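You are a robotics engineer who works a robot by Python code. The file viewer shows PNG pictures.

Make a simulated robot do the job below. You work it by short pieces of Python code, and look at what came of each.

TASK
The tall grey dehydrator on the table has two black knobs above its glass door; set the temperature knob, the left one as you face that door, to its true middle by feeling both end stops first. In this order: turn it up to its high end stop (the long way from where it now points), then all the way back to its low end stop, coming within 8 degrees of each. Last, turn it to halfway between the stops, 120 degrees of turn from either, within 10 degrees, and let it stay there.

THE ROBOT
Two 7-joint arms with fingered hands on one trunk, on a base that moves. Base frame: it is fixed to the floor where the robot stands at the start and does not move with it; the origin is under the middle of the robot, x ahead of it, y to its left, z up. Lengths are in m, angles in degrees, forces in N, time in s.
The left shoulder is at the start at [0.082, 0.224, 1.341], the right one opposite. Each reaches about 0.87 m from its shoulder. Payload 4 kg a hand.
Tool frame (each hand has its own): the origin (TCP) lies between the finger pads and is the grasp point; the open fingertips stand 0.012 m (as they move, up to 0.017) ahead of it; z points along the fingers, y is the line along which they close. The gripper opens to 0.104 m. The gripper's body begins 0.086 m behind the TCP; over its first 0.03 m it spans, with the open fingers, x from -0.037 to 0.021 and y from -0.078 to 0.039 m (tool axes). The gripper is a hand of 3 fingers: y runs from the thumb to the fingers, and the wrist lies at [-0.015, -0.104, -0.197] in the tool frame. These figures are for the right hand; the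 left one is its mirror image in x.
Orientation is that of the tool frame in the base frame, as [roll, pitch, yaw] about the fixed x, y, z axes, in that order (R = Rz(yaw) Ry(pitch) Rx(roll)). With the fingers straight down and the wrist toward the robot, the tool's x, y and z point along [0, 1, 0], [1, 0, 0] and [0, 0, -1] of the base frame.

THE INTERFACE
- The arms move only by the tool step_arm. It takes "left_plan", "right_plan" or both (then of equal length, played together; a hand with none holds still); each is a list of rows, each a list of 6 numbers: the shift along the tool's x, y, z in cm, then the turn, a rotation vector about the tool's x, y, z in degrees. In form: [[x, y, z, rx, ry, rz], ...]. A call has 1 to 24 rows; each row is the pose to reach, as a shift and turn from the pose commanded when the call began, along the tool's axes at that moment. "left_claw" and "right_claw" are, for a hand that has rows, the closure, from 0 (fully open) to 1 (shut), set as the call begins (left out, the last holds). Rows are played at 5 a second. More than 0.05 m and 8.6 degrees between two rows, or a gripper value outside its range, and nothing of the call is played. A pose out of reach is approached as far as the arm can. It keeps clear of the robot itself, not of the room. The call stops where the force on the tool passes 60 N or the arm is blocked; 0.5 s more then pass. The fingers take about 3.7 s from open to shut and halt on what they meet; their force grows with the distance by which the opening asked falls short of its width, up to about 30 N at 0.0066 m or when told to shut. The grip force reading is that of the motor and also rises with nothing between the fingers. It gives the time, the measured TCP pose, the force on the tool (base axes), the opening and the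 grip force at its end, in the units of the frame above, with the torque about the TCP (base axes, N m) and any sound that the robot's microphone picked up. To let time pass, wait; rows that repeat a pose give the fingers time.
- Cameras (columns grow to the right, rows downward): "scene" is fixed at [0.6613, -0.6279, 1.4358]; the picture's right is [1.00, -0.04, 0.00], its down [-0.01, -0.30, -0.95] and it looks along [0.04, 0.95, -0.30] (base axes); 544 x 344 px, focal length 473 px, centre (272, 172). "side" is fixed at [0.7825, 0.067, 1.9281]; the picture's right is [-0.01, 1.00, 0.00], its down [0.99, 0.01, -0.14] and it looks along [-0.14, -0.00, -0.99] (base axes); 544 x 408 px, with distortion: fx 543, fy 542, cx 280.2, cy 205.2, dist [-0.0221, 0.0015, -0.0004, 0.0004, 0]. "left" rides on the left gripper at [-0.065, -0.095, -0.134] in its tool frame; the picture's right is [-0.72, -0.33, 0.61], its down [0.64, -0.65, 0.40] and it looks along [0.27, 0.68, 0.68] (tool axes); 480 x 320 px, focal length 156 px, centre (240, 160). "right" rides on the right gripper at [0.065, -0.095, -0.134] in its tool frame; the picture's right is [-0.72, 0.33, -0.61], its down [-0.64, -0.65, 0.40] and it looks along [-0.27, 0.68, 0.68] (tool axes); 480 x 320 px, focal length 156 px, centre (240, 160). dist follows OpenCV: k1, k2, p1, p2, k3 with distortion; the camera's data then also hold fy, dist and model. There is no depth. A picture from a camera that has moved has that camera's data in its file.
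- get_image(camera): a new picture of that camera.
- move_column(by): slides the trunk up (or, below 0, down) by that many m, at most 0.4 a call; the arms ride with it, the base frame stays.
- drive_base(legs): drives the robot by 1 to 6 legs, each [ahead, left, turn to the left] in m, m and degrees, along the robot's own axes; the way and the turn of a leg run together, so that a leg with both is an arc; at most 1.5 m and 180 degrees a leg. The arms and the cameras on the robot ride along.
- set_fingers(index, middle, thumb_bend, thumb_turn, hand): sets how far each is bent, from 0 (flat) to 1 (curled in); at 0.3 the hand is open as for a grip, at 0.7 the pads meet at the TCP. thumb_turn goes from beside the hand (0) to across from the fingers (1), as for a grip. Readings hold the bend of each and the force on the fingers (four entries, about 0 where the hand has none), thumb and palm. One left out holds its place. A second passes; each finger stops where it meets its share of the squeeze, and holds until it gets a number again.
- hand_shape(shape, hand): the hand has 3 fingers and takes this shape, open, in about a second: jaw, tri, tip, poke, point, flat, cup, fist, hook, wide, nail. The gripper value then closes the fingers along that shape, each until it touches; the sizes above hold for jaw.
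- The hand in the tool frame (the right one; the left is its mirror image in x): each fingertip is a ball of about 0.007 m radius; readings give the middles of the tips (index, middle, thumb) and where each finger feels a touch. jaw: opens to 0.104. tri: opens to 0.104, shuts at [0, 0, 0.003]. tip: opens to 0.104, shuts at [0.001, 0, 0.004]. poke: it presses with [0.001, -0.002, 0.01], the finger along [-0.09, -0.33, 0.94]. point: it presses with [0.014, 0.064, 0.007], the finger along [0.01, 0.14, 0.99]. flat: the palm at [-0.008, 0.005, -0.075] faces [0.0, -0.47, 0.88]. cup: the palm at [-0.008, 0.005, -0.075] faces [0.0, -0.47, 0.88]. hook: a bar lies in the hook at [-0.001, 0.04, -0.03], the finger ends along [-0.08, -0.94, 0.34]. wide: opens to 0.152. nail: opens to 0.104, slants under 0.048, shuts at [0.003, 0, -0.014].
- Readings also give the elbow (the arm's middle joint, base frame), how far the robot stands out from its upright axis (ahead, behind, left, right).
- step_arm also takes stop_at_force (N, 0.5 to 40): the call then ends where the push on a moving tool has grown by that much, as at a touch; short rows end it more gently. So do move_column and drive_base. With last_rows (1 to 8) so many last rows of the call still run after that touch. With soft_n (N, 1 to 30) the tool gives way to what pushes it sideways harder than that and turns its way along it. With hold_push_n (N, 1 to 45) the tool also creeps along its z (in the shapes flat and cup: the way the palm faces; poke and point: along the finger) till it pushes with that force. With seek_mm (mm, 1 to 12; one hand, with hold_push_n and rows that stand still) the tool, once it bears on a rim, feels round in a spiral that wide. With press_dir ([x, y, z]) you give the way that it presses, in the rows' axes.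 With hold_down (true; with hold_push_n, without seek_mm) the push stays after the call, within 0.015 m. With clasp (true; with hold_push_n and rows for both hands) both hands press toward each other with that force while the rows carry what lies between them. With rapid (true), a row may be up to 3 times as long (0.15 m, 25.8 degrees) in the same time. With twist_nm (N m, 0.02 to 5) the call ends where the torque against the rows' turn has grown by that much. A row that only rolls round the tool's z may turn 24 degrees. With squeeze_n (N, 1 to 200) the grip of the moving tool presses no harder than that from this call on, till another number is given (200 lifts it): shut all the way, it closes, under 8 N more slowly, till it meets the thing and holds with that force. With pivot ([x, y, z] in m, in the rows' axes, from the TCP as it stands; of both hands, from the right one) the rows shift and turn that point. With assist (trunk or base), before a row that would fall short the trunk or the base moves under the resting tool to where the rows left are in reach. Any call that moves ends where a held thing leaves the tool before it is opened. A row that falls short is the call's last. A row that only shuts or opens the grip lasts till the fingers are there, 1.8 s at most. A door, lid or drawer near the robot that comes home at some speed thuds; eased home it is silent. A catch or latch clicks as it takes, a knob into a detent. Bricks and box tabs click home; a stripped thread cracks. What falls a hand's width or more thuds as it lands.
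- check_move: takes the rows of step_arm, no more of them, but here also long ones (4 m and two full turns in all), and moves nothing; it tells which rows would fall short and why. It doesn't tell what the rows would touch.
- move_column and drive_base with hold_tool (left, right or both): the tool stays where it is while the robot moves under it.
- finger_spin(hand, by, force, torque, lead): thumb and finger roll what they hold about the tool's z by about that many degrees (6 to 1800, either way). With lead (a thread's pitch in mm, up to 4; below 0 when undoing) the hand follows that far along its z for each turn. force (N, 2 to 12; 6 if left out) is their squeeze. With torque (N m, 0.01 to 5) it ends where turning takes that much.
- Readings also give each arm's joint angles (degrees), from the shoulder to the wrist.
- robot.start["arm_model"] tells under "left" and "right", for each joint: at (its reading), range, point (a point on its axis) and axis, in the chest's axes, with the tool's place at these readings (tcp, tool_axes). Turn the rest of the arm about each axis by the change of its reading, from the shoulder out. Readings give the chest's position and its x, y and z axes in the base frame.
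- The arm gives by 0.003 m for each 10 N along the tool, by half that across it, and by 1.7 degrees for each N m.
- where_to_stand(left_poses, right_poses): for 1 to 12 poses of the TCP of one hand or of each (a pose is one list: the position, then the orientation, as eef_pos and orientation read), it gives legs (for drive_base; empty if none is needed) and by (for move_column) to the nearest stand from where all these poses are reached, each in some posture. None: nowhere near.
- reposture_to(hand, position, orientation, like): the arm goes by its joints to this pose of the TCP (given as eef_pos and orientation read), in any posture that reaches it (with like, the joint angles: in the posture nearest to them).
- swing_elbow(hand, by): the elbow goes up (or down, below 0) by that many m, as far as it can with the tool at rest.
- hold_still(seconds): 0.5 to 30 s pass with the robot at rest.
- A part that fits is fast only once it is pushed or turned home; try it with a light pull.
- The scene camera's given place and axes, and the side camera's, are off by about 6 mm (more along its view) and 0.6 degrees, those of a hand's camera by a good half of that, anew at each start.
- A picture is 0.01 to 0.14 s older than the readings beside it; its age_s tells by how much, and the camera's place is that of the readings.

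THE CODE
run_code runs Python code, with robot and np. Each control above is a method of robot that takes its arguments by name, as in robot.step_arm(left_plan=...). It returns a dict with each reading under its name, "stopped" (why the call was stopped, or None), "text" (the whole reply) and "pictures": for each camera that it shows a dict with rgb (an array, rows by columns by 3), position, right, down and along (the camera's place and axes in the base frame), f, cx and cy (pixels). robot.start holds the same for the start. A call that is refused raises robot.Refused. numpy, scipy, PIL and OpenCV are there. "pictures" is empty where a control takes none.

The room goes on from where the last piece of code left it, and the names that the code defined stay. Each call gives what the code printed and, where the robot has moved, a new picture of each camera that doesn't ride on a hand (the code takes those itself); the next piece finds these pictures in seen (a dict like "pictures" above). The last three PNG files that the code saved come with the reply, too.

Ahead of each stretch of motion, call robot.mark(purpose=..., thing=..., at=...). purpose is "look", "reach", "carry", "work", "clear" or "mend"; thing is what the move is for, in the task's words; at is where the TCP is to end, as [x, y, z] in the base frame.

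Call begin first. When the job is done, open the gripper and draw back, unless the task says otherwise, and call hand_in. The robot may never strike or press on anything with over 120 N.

Request:
begin()

```text
The code runs in /workdir/runs/start0.
time_s: 0.0
left_eef_pos: [0.5457, 0.3228, 1.2407]
left_orientation: [-179.9, 0.1, 90.0]
left_wrist_force: [-0.2, -0.5, 0.2]
left_moment: [-0.01, 0.0, 0.02]
left_gripper_width: 0.1037
left_finger_force: 0.1
left_shape: jaw
left_bend: [0.3, 0.3, 0.3, 0.97]
left_finger forces: [0.0, 0.0, 0.0, 0.0, 0.0, 0.1]
left_fingertips: [[-0.0061, 0.0581, 0.003], [0.0112, 0.0587, 0.0039], [-0.0002, -0.0591, 0.0024]]
left_joint angles: [34.8, 68.2, -5.6, 116.9, 63.3, -93.6, 36.4]
left_elbow: [0.2227, 0.5023, 1.2744]
right_eef_pos: [0.6137, -0.1705, 1.2867]
right_orientation: [-179.9, 0.0, 90.0]
right_wrist_force: [-1.0, 0.0, 0.3]
right_moment: [0.01, 0.01, 0.0]
right_gripper_width: 0.1035
right_finger_force: 0.0
right_shape: jaw
right_bend: [0.3, 0.3, 0.3, 0.97]
right_finger forces: [0.0, 0.1, 0.1, 0.1, 0.1, 0.0]
right_fingertips: [[0.0059, 0.0581, 0.0035], [-0.0117, 0.0594, 0.0032], [-0.0003, -0.059, 0.0023]]
right_joint angles: [74.1, 60.6, -44.6, 104.9, -114.9, 90.7, -125.7]
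right_elbow: [0.3316, -0.4308, 1.3662]
trunk travel left (down, up): [-0.752, 0.188]
robot x, y, heading: [0.0019, -0.0, 0.2]
stands out: [0.689, 0.304, 0.585, 0.505]
chest position: [0.0033, 0.0, 1.3359]
chest axes: [[1.0, 0.0, -0.0026], [0.0, 1.0, -0.0006], [0.0026, 0.0006, 1.0]]
at 0 s; pictures: scene, side
```

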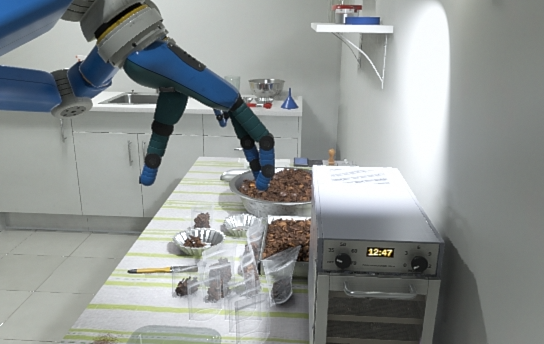

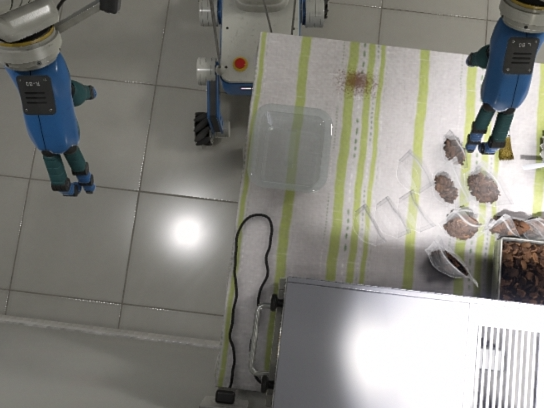

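```python
from PIL import Image
import cv2, json
S=robot.start
print(S.keys())
for k,v in S['pictures'].items():
    print(k,{a:b for a,b in v.items() if a!='rgb'})
print(S['arm_model'])
def crop(p,box,s,name):
    im=Image.fromarray(np.asarray(p['rgb']).astype(np.uint8)).crop(box)
    im=im.resize((im.width*s,im.height*s),Image.BICUBIC); im.save(name)
crop(S['pictures']['scene'],(300,220,460,320),7,'a.png')
crop(S['pictures']['side'],(220,270,340,408),7,'b.png')
```

```text
dict_keys(['stopped', 'text', 'time_s', 'left_eef_pos', 'left_orientation', 'left_wrist_force', 'left_moment', 'left_gripper_width', 'left_finger_force', 'left_shape', 'left_bend', 'left_finger forces', 'left_fingertips', 'left_joint angles', 'left_elbow', 'right_eef_pos', 'right_orientation', 'right_wrist_force', 'right_moment', 'right_gripper_width', 'right_finger_force', 'right_shape', 'right_bend', 'right_finger forces', 'right_fingertips', 'right_joint angles', 'right_elbow', 'trunk travel left (down, up)', 'robot x, y, heading', 'stands out', 'chest position', 'chest axes', 'pictures', 'arm_model'])
scene {'position': array([ 0.6613, -0.6279,  1.4358]), 'right': array([ 0.9992, -0.0403,  0.    ]), 'down': array([-0.0123, -0.3044, -0.9525]), 'along': array([ 0.0384,  0.9517, -0.3046]), 'f': 472.6, 'cx': 272.0, 'cy': 172.0, 'age_s': 0.023}
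right {'position': array([ 0.5186, -0.1052,  1.4205]), 'right': array([ 0.3266, -0.7187,  0.6139]), 'down': array([-0.6533, -0.641 , -0.4029]), 'along': array([ 0.683 , -0.2694, -0.6788]), 'f': 156.0, 'cx': 240.0, 'cy': 160.0, 'age_s': 0.024}
left {'position': array([0.45  , 0.2565, 1.3745]), 'right': array([-0.3279, -0.7204, -0.6112]), 'down': array([-0.6543,  0.6399, -0.403 ]), 'along': array([ 0.6814,  0.2677, -0.6812]), 'f': 156.0, 'cx': 240.0, 'cy': 160.0, 'age_s': 0.029}
side {'position': array([0.7825, 0.067 , 1.9281]), 'right': array([-0.0132,  0.9999,  0.    ]), 'down': array([ 0.9896,  0.013 , -0.1429]), 'along': array([-0.1429, -0.0019, -0.9897]), 'f': 543.0, 'cx': 280.2, 'cy': 205.2, 'fy': 542.0, 'dist': array([-0.0221,  0.0015, -0.0004,  0.0004,  0.    ]), 'model': 'radial', 'age_s': 0.046}
{'left': {'at': [34.83, 68.18, -5.62, 116.93, 63.34, -93.56, 36.37], 'range': [[-66.0, 170.0], [-23.0, 147.0], [-147.0, 147.0], [2.0, 144.0], [-164.0, 164.0], [-115.0, 115.0], [-172.0, 172.0]], 'point': [[0.0665, 0.1542, 0.0011], [0.0783, 0.2231, 0.0047], [0.1129, 0.3091, -0.0204], [0.2193, 0.5033, -0.0652], [0.3024, 0.4639, -0.0111], [0.4336, 0.3352, 0.1055], [0.4668, 0.3352, 0.0617]], 'axis': [[0.0008, -0.9552, -0.2961], [0.8194, -0.1691, 0.5477], [-0.3602, -0.8952, 0.2624], [0.3635, -0.3938, -0.8443], [-0.6029, 0.5915, -0.5355], [-0.4716, -0.8055, -0.3588], [-0.6049, -0.0006, 0.7963]], 'slides': [False, False, False, False, False, False, False], 'tcp': [0.5388, 0.3202, -0.0914], 'tool_axes': [[-0.0007, 1.0, 0.0002], [1.0, 0.0007, 0.0038], [0.0038, 0.0002, -1.0]]}, 'right': {'at': [74.09, 60.62, -44.58, 104.87, -114.94, 90.69, -125.69], 'range': [[-66.0, 170.0], [-23.0, 147.0], [-147.0, 147.0], [2.0, 144.0], [-164.0, 164.0], [-115.0, 115.0], [-172.0, 172.0]], 'point': [[0.0665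, -0.1558, 0.001], [0.0864, -0.2214, 0.0153], [0.1534, -0.2901, 0.0167], [0.3296, -0.4309, 0.0313], [0.4017, -0.3635, 0.0719], [0.5011, -0.1868, 0.1509], [0.5344, -0.1867, 0.1071]], 'axis': [[-0.0008, -0.9555, 0.295], [-0.2717, -0.2837, -0.9196], [0.6983, -0.7156, 0.0145], [-0.281, -0.2555, 0.9251], [0.457, 0.812, 0.3631], [-0.6467, 0.5836, -0.4911], [0.6051, 0.0006, -0.7962]], 'slides': [False, False, False, False, False, False, False], 'tcp': [0.6064, -0.1715, -0.0459], 'tool_axes': [[-0.0002, 1.0, 0.0006], [1.0, 0.0002, 0.0041], [0.0041, 0.0006, -1.0]]}}
at 0 s; pictures: a.png, b.png
```

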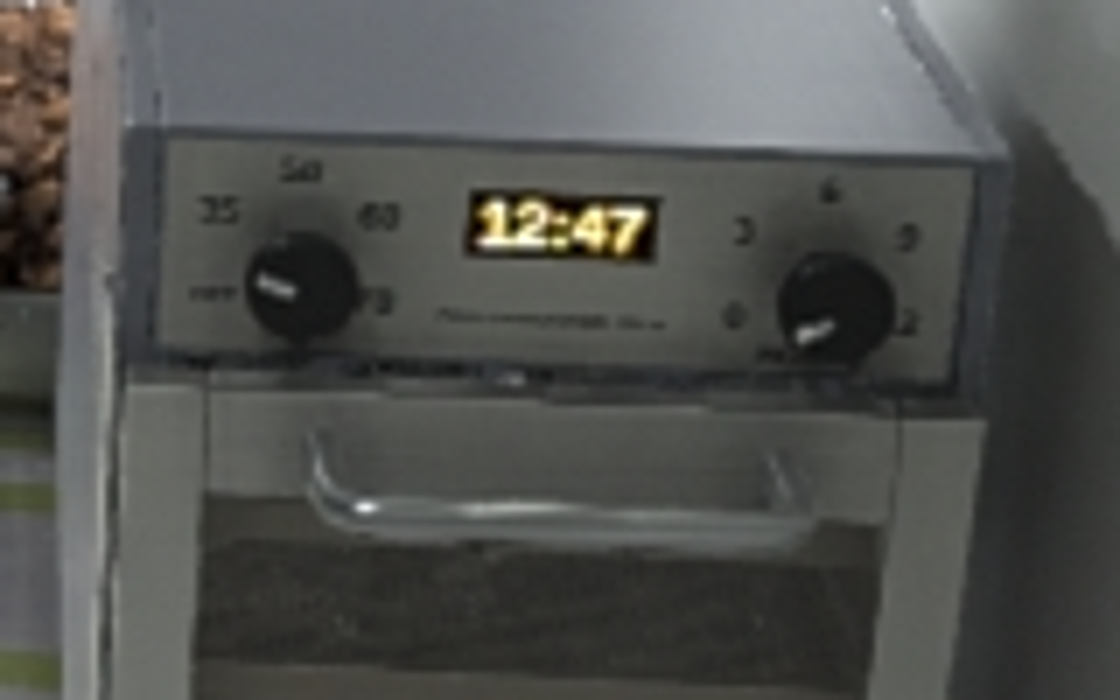

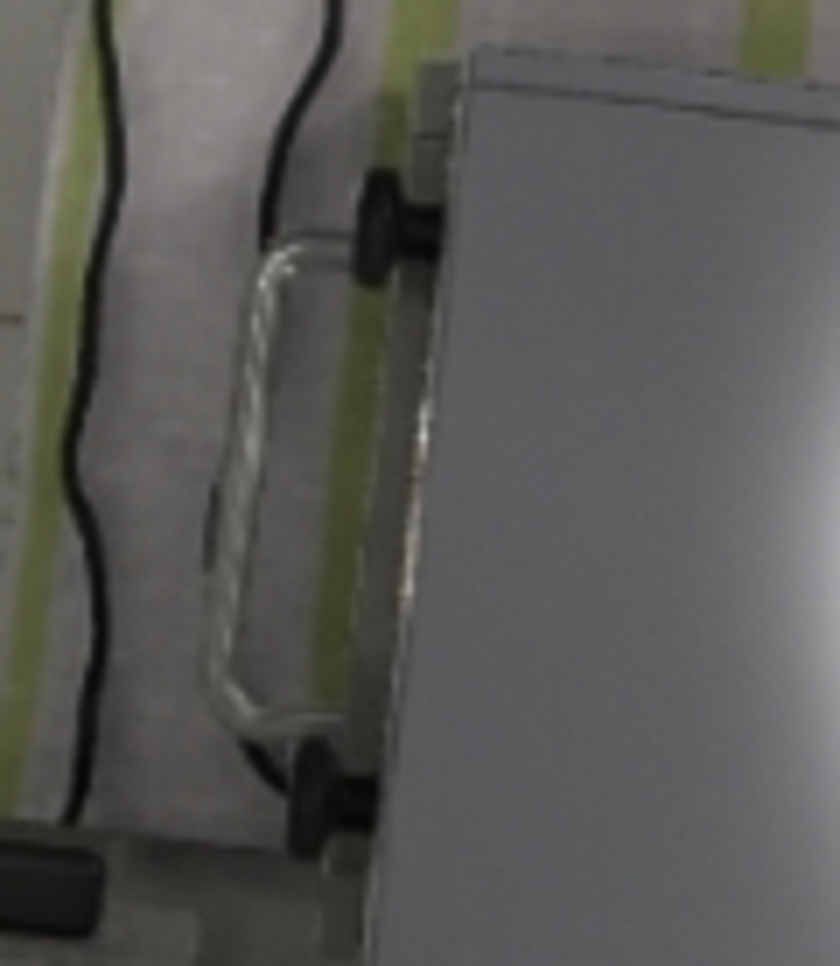

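```python
def ray(p,u,v):
    if 'dist' in p:
        K=np.array([[p['f'],0,p['cx']],[0,p['fy'],p['cy']],[0,0,1]])
        x,y=cv2.undistortPoints(np.array([[[u,v]]],float),K,np.array(p['dist']))[0,0]
    else:
        x=(u-p['cx'])/p['f']; y=(v-p['cy'])/p['f']
    d=x*np.array(p['right'])+y*np.array(p['down'])+np.array(p['along'])
    return np.array(p['position']),d/np.linalg.norm(d)
def tri(*rs):
    A=np.zeros((3,3));b=np.zeros(3)
    for o,d in rs:
        M=np.eye(3)-np.outer(d,d);A+=M;b+=M@o
    X=np.linalg.solve(A,b)
    return X,[float(np.linalg.norm(np.cross(X-o,d))) for o,d in rs]
def proj(p,X):
    d=np.array(X)-p['position']; z=d@p['along']
    return np.array([p['cx']+p['f']*(d@p['right'])/z, p['cy']+p.get('fy',p['f'])*(d@p['down'])/z])
np.set_printoptions(precision=4,suppress=True)
sc=S['pictures']['scene']; sd=S['pictures']['side']
A=lambda x,y:(300+x/7,220+y/7); B=lambda x,y:(220+x/7,270+y/7)
pts={'knobL face':(A(301,293),B(362,228)),'knobR face':(A(838,314),B(296,798)),'topleft corner':(A(128,128),B(472,47)),'handle L':(A(345,512),B(272,262)),'handle R':(A(795,535),B(226,700))}
for k,(a,b) in pts.items():
    print(k,tri(ray(sc,*a),ray(sd,*b)))
Image.fromarray(S['pictures']['right']['rgb']).resize((1440,960),Image.BICUBIC).save('a.png')
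Image.fromarray(sc['rgb']).resize((1632,1032),Image.BICUBIC).save('b.png')
Image.fromarray(sd['rgb']).resize((1360,1020),Image.BICUBIC).save('c.png')
```

```text
knobL face (array([0.8086, 0.0548, 1.062 ]), [0.004046404124303492, 0.004046404124303523])
knobR face (array([0.9322, 0.0427, 1.0609]), [0.005035149183140458, 0.0050351491831405314])
topleft corner (array([0.7693, 0.0783, 1.0936]), [0.0029691811120782325, 0.0029691811120781536])
handle L (array([0.8177, 0.0332, 1.0171]), [0.004785561291634089, 0.004785561291634222])
handle R (array([0.9195, 0.0244, 1.0143]), [0.004125202093814209, 0.0041252020938142035])
at 0 s; pictures: a.png, b.png, c.png
```

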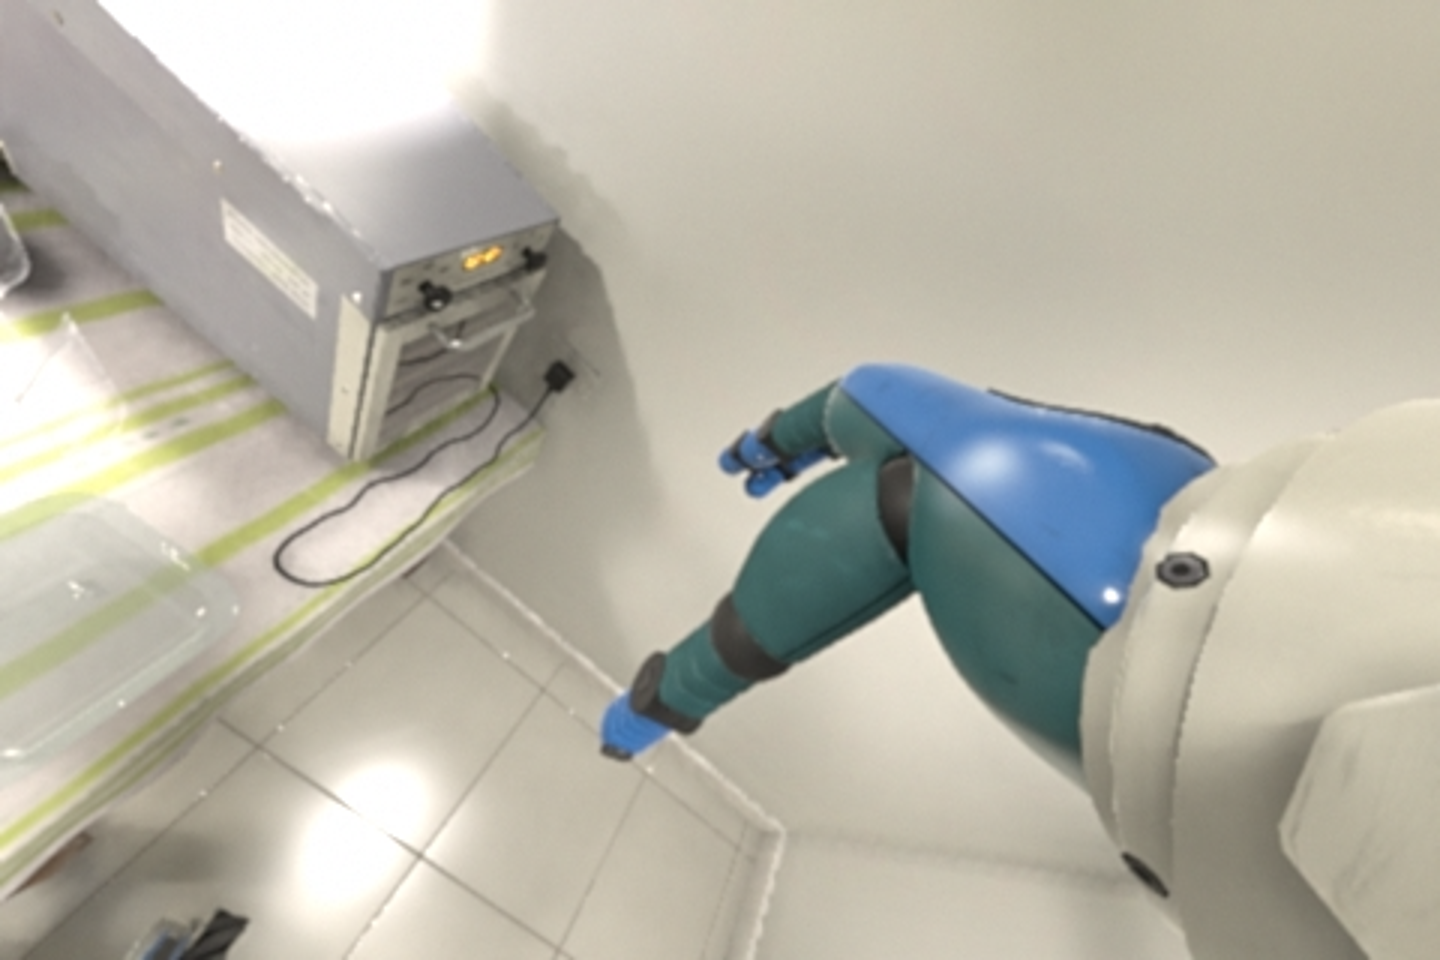

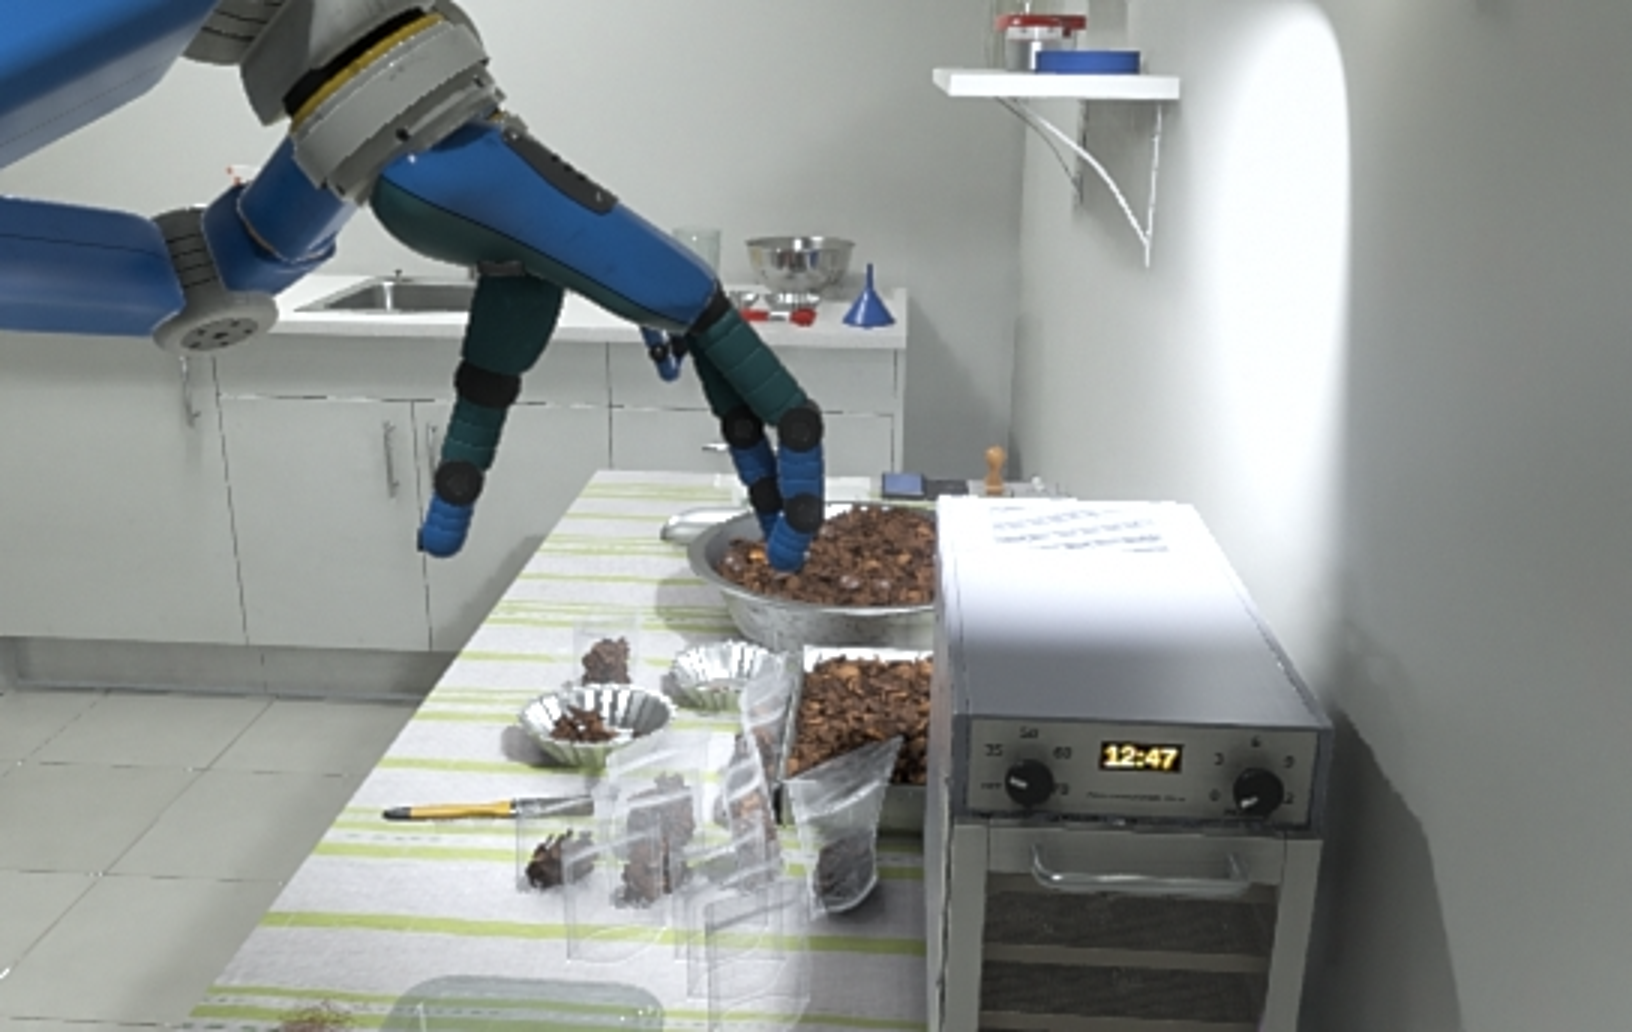

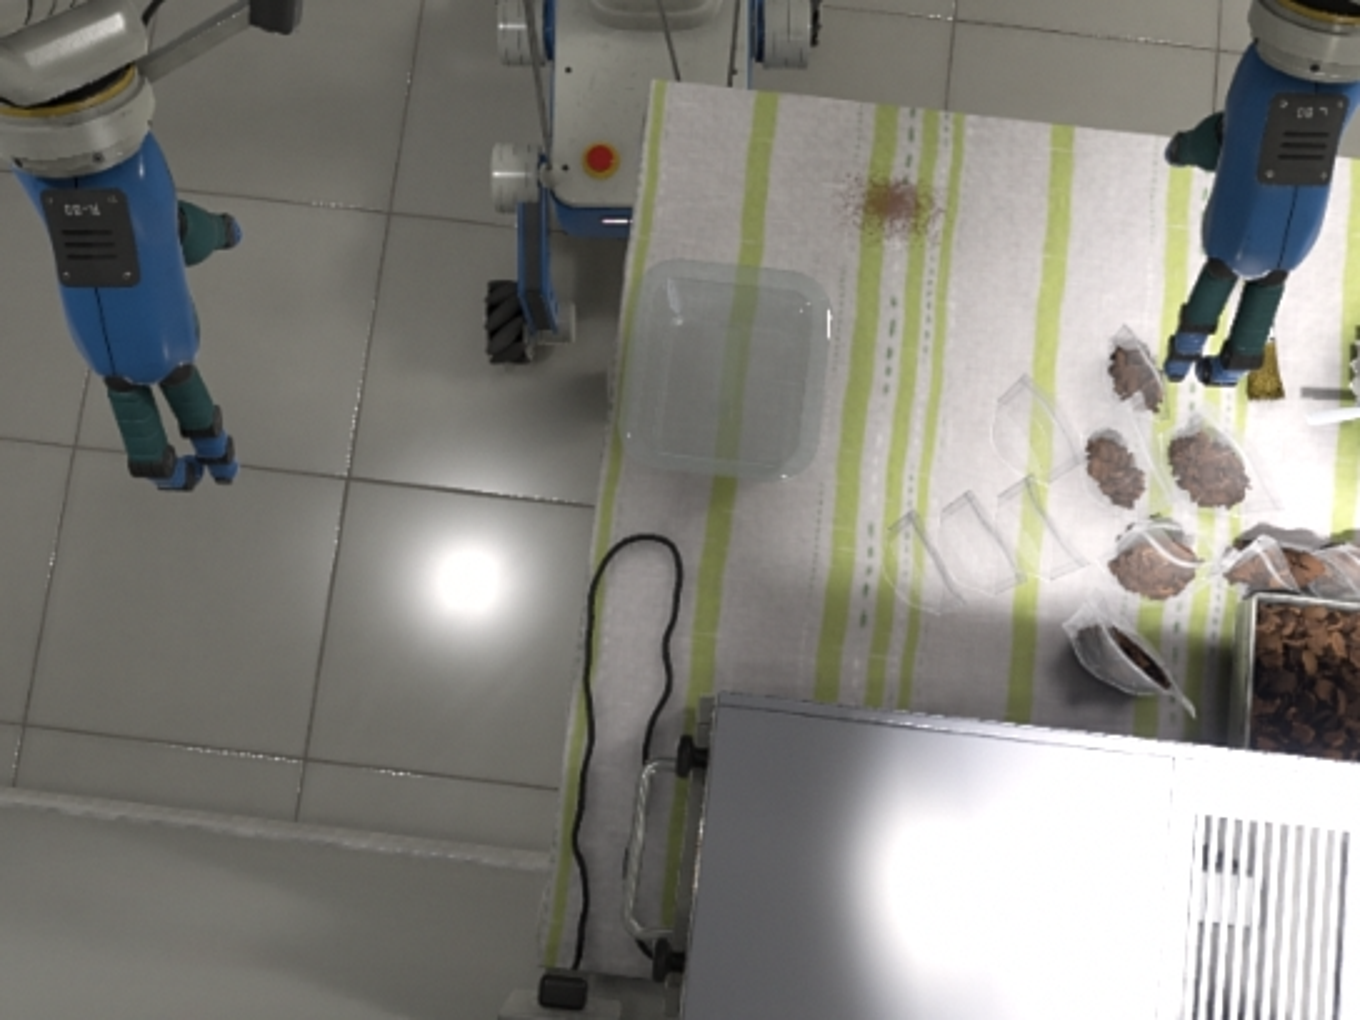

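```python
rc=S['pictures']['right']; lc=S['pictures']['left']
def onz(r,z): o,d=r; return o+d*(z-o[2])/d[2]
print('table far corner',tri(ray(rc,543/3,428/3),ray(sd,540/2.5,965/2.5)))
print('cord loop',tri(ray(rc,278/3,565/3),ray(sd,640/2.5,537/2.5)))
print('plug',tri(ray(rc,558/3,377/3),ray(sd,563/2.5,990/2.5)))
print('knob 3 cams',tri(ray(rc,438/3,298/3),ray(sd,*B(362,228)),ray(sc,*A(301,293))))
print('corner 3 cams',tri(ray(rc,385/3,272/3),ray(sd,*B(472,47)),ray(sc,*A(128,128))))
for z in (0.72,0.76,0.8): print('table near corner',onz(ray(sd,652/2.5,80/2.5),z), onz(ray(sd,1160/2.5,135/2.5),z))
print('wall foot',onz(ray(sd,0,790/2.5),0),onz(ray(sd,550/2.5,850/2.5),0))
print('wall foot rc',onz(ray(rc,440/3,545/3),0),onz(ray(rc,775/3,832/3),0),onz(ray(rc,750/3,955/3),0))
print('wheel',onz(ray(sd,505/2.5,320/2.5),0.06))
# finger tips for camera check
from scipy.spatial.transform import Rotation as Rot
def pose(r,h='right'): return np.array(r[h+'_eef_pos']),Rot.from_euler('xyz',r[h+'_orientation'],degrees=True).as_matrix()
for h in ('right','left'):
    p,R=pose(S,h)
    for t in S[h+'_fingertips']:
        X=p+R@np.array(t); print(h,X,proj(sc,X)*3,proj(sd,X)*2.5, proj(S['pictures'][h],X)*3)
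Image.fromarray(lc['rgb']).resize((1440,960),Image.BICUBIC).save('a.png')
crop(rc,(110,60,200,130),12,'b.png')
```

```text
table far corner (array([ 0.9909, -0.0561,  0.7771]), [0.006129847717058981, 0.006129847717058769])
cord loop (array([0.6385, 0.021 , 0.8208]), [0.007354807028662045, 0.007354807028661899])
plug (array([ 0.9883, -0.0287,  0.8938]), [0.002845472592103477, 0.0028454725921034196])
knob 3 cams (array([0.8095, 0.0559, 1.0648]), [0.0040835395133227426, 0.003461702728465209, 0.0057193357848889775])
corner 3 cams (array([0.7704, 0.0773, 1.0961]), [0.0029300687876298256, 0.001956963341018511, 0.0045730648103357])
table near corner [0.1947 0.0134 0.72  ] [0.2426 0.492  0.72  ]
table near corner [0.2142 0.0151 0.76  ] [0.2605 0.4779 0.76  ]
table near corner [0.2336 0.0169 0.8   ] [0.2784 0.4639 0.8   ]
wall foot [ 0.9109 -0.9151  0.    ] [ 0.9803 -0.1394  0.    ]
wall foot rc [ 1.0301 -0.013   0.    ] [ 0.8778 -1.4106  0.    ] [ 0.574  -1.4142  0.    ]
wheel [ 0.2389 -0.218   0.06  ]
right [ 0.6718 -0.1646  1.2831] [792.2103 528.4694] [223.3028 470.7843] [738.3198 465.4567]
right [ 0.6731 -0.1822  1.2834] [797.4085 544.1374] [186.4221 472.8592] [766.1532 487.8201]
right [ 0.5547 -0.1708  1.2845] [444.6487 534.6669] [224.8104 236.8193] [634.6564 734.6494]
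left [0.6038 0.3167 1.2376] [674.4965 370.7575] [1183.4317  369.6859] [697.8722 464.829 ]
left [0.6044 0.334  1.2367] [676.7887 366.8733] [1215.9756  371.6634] [672.7074 488.7511]
left [0.4866 0.3226 1.2384] [500.9641 369.2453] [1186.7551  155.8282] [801.4935 733.1135]
at 0 s; pictures: a.png, b.png
```

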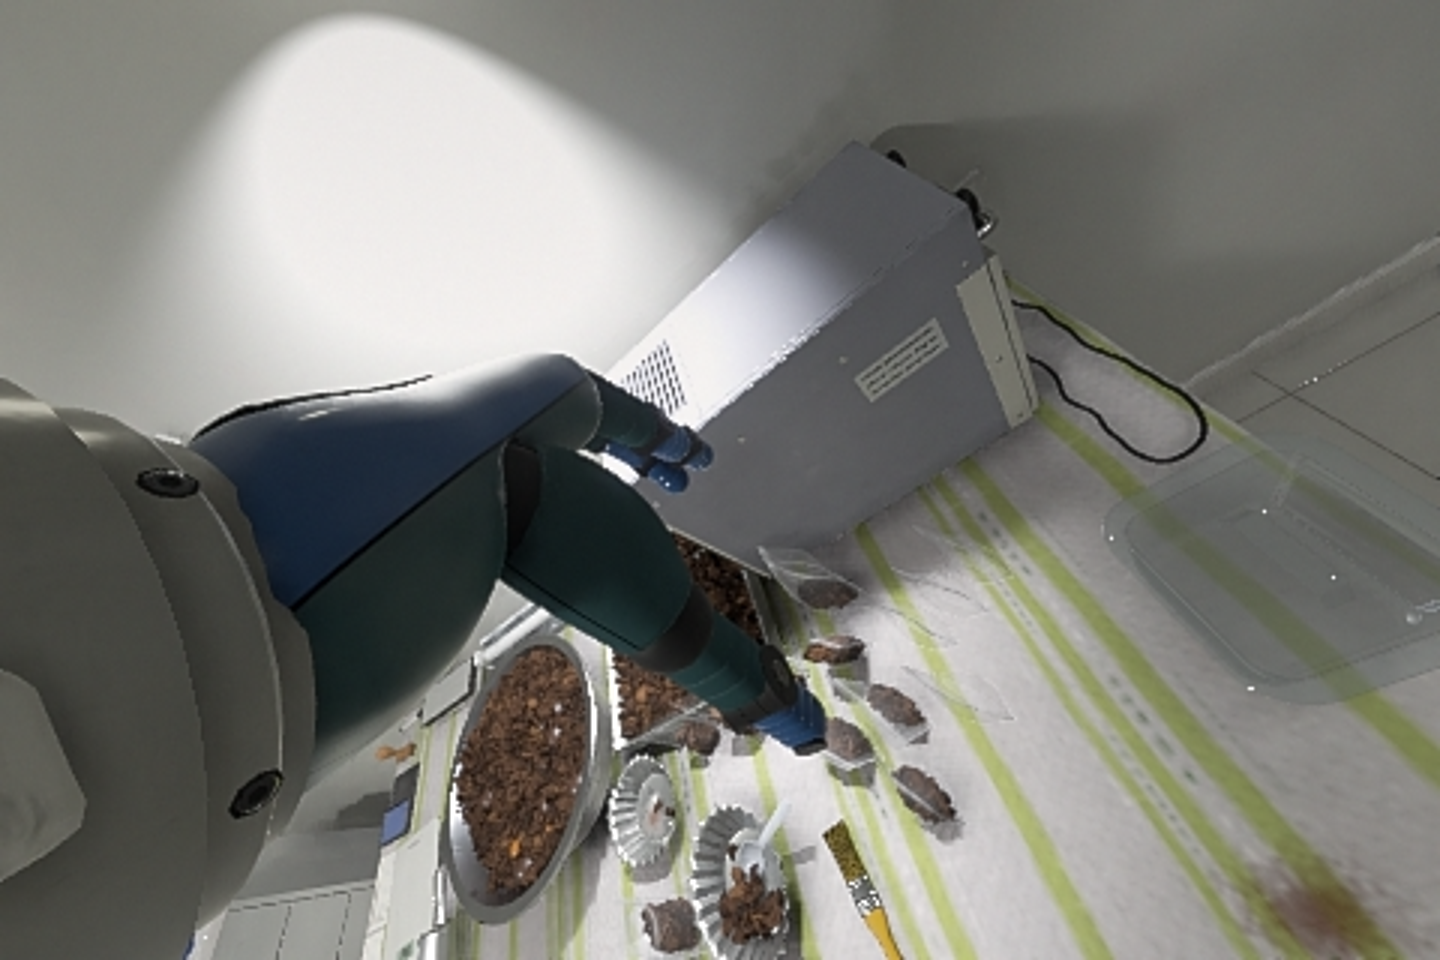

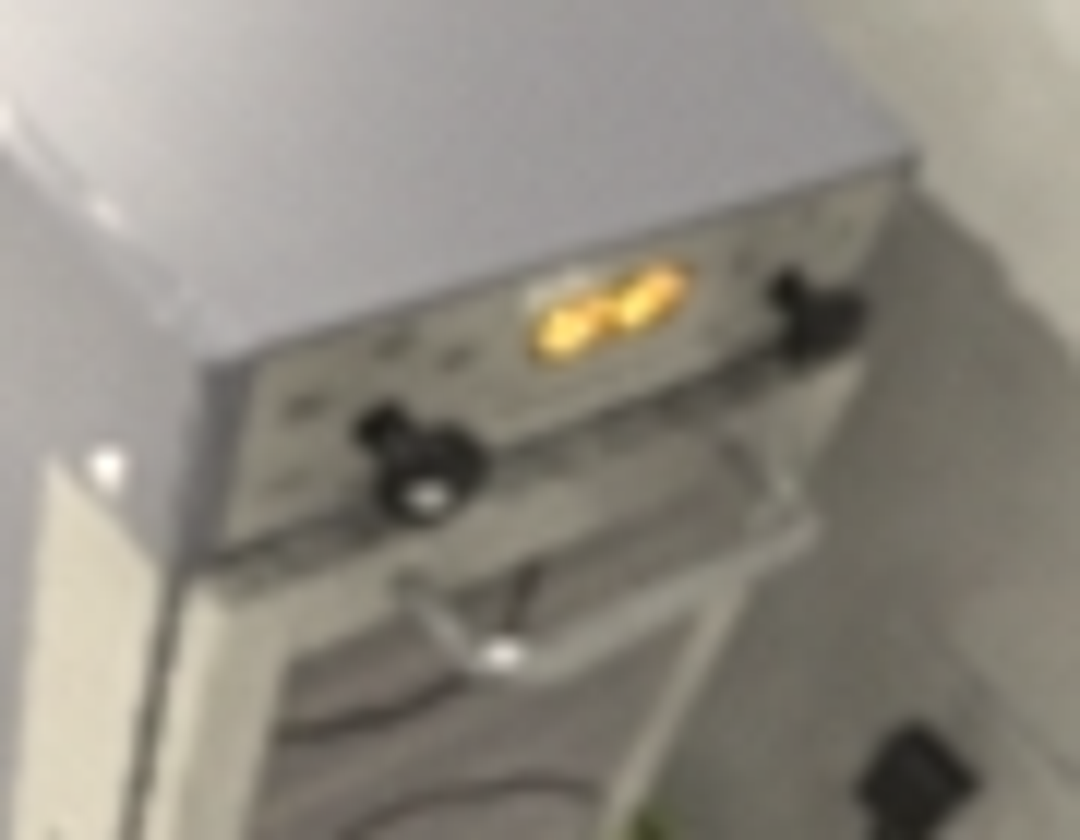

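```python
def ony(r,y): o,d=r; return o+d*(y-o[1])/d[1]
p0,R0=pose(S)
for n,(u,v,y) in {'MCP':(710,310,-.185),'PIP':(800,425,-.185),'DIP':(803,513,-.184),'tip':(790,550,-.182),'tb':(510,270,-.17),'t1':(487,385,-.17),'t2':(458,485,-.17),'tt':(440,537,-.17)}.items():
    print(n,R0.T@(ony(ray(sc,u/3,v/3),y)-p0))
print('door top',ony(ray(sc,*A(300,392)),0.065))
AM=S['arm_model']['right']
q0=np.array(AM['at']); PT=np.array(AM['point']); AX=np.array(AM['axis']); AX/=np.linalg.norm(AX,axis=1)[:,None]; RG=np.array(AM['range'])
T0=np.array(AM['tcp']); RT0=np.array(AM['tool_axes']).T
def rod(a,t):
    K=np.array([[0,-a[2],a[1]],[a[2],0,-a[0]],[-a[1],a[0],0]]); return np.eye(3)+np.sin(t)*K+(1-np.cos(t))*K@K
def fk(q):
    R=np.eye(3);t=np.zeros(3);P=[];Ax=[]
    for i in range(7):
        P.append(R@PT[i]+t);Ax.append(R@AX[i])
        Ri=rod(AX[i],np.radians(q[i]-q0[i])); t=t+R@(PT[i]-Ri@PT[i]); R=R@Ri
    return R@T0+t,R@RT0,np.array(P),np.array(Ax)
MID=RG.mean(1);HW=(RG[:,1]-RG[:,0])/2
def ik(p,R,q,it=40,k=0.0):
    q=q.copy()
    for n in range(it):
        pp,RR,P,Ax=fk(q)
        e=np.r_[p-pp,0.3*cv2.Rodrigues(R@RR.T)[0].ravel()]
        J=np.vstack([np.cross(Ax,pp-P).T,0.3*Ax.T])
        if np.linalg.norm(e)<3e-4 and n>2: break
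        Ji=J.T@np.linalg.inv(J@J.T+1e-4*np.eye(6))
        dq=Ji@e
        if n<3: dq+=-(np.eye(7)-Ji@J)@(k*((q-MID)/HW)**5)
        m=np.abs(dq).max()
        if m>0.3:dq*=0.3/m
        q=np.clip(q+np.degrees(dq),RG[:,0],RG[:,1])
    return q,np.linalg.norm(e),P
yaw=np.radians(5.6)
nz=np.array([np.sin(yaw),np.cos(yaw),0]); ex=np.array([np.cos(yaw),-np.sin(yaw),0]); up=np.array([0,0,1.])
K0=np.array([0.809,0.055,1.063])
def Rk(f):  # f: clock angle of the fingers' side as one faces the door
    y=np.cos(np.radians(f))*up+np.sin(np.radians(f))*ex
    return np.column_stack([np.cross(y,nz),y,nz])
def chest(bx,by,h,dz):
    Rc=rod(up,np.radians(h)); return np.array([bx,by,1.336+dz]),Rc
def sweep(st,fs,q):
    c,Rc=chest(*st);out=[]
    for f in fs:
        q,e,P=ik(Rc.T@(K0-c),Rc.T@Rk(f),q,k=0.3)
        out.append((f,q,e,P@Rc.T+c))
    return out
rng=np.random.default_rng(0)
for st in [(0.3,-0.35,20,0),(0.35,-0.45,40,0),(0.4,-0.55,55,0),(0.3,-0.3,0,0)]:
    print(st); got=[]
    for s in range(12):
        qs=q0 if s==0 else np.r_[q0[:4],rng.uniform(RG[4:,0],RG[4:,1])]
        o=sweep(st,[0]*8,qs)[-1]
        if o[2]>1e-3 or any(np.abs(o[1]-g).max()<30 for g in got): continue
        got.append(o[1])
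        a=sweep(st,range(0,200,10),o[1]);b=sweep(st,range(0,-200,-10),o[1])
        lim=lambda a:next((x[0] for x in a if x[2]>2e-3),999)
        print('  ',o[1].round(0),lim(b),lim(a))
```

```text
MCP [-0.0145  0.0322 -0.0755]
PIP [-0.0145  0.0603 -0.0382]
DIP [-0.0135  0.0612 -0.0082]
tip [-0.0115  0.0569  0.0053]
tb [ 0.0005 -0.0317 -0.0861]
t1 [ 0.0005 -0.0415 -0.0488]
t2 [ 0.0005 -0.0534 -0.0148]
tt [ 0.0005 -0.0608  0.0034]
door top [0.8076 0.065  1.0303]
(0.3, -0.35, 20, 0)
(0.35, -0.45, 40, 0)
   [ 48.   9. -68.  37.  53.  66.   4.] 999 140
   [ 36.  -4. -19.  37.  -7.  60.  22.] 999 140
   [  38.  -19.   29.   37.  119.  -68. -144.] -70 20
(0.4, -0.55, 55, 0)
   [ 43.   7. -45.  33.  39.  63.   2.] 999 160
   [ 39.  -8.   9.  32. -25.  61.  19.] 999 160
   [ 51.  11. -76.  33.  73.  70.  -4.] 999 160
(0.3, -0.3, 0, 0)
at 0 s; pictures: none, as the robot has not moved
```

```python
def cropg(p,box,s,name,g=1.0):
    a=(255*(np.asarray(p['rgb'])/255.)**g).astype(np.uint8)
    im=Image.fromarray(a).crop(box); im.resize((im.width*s,im.height*s),Image.BICUBIC).save(name)
cropg(rc,(0,220,130,320),9,'a.png',0.8)
cropg(sd,(170,0,350,170),6,'b.png',0.6)
cropg(rc,(100,140,200,230),10,'c.png',0.8)
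print(onz(ray(rc,88/3,838/3),0), onz(ray(rc,415/3,570/3),0), onz(ray(rc,225/3,930/3),0.06))
for (u,v,z) in [(505,362,0.06),(505,280,0.06),(487,320,0.06),(575,325,0.06),(818,30,0.06),(600,160,0.35),(600,235,0.25)]:
    print(u,v,onz(ray(sd,u/2.5,v/2.5),z))
eul=lambda R:Rot.from_matrix(R).as_euler('xyz',degrees=True)
w=robot.where_to_stand(right_poses=[list(map(float,np.r_[K0,eul(Rk(f))])) for f in (-130,-91,-45,0,45,91,130)])
print(w['text'])
```

```text
[0.317  0.0597 0.    ] [ 0.9418 -0.0122  0.    ] [ 0.2881 -0.2048  0.06  ]
505 362 [ 0.3003 -0.2159  0.06  ]
505 280 [ 0.1799 -0.2201  0.06  ]
487 320 [ 0.2392 -0.2436  0.06  ]
575 325 [ 0.245  -0.1183  0.06  ]
818 30 [-0.208   0.2266  0.06  ]
600 160 [ 0.1196 -0.0647  0.35  ]
600 235 [ 0.1794 -0.0705  0.25  ]
legs: [[0.45, -0.225, 0.0]]
by: -0.1
at 0 s; pictures: scene, side, a.png, b.png, c.png
```

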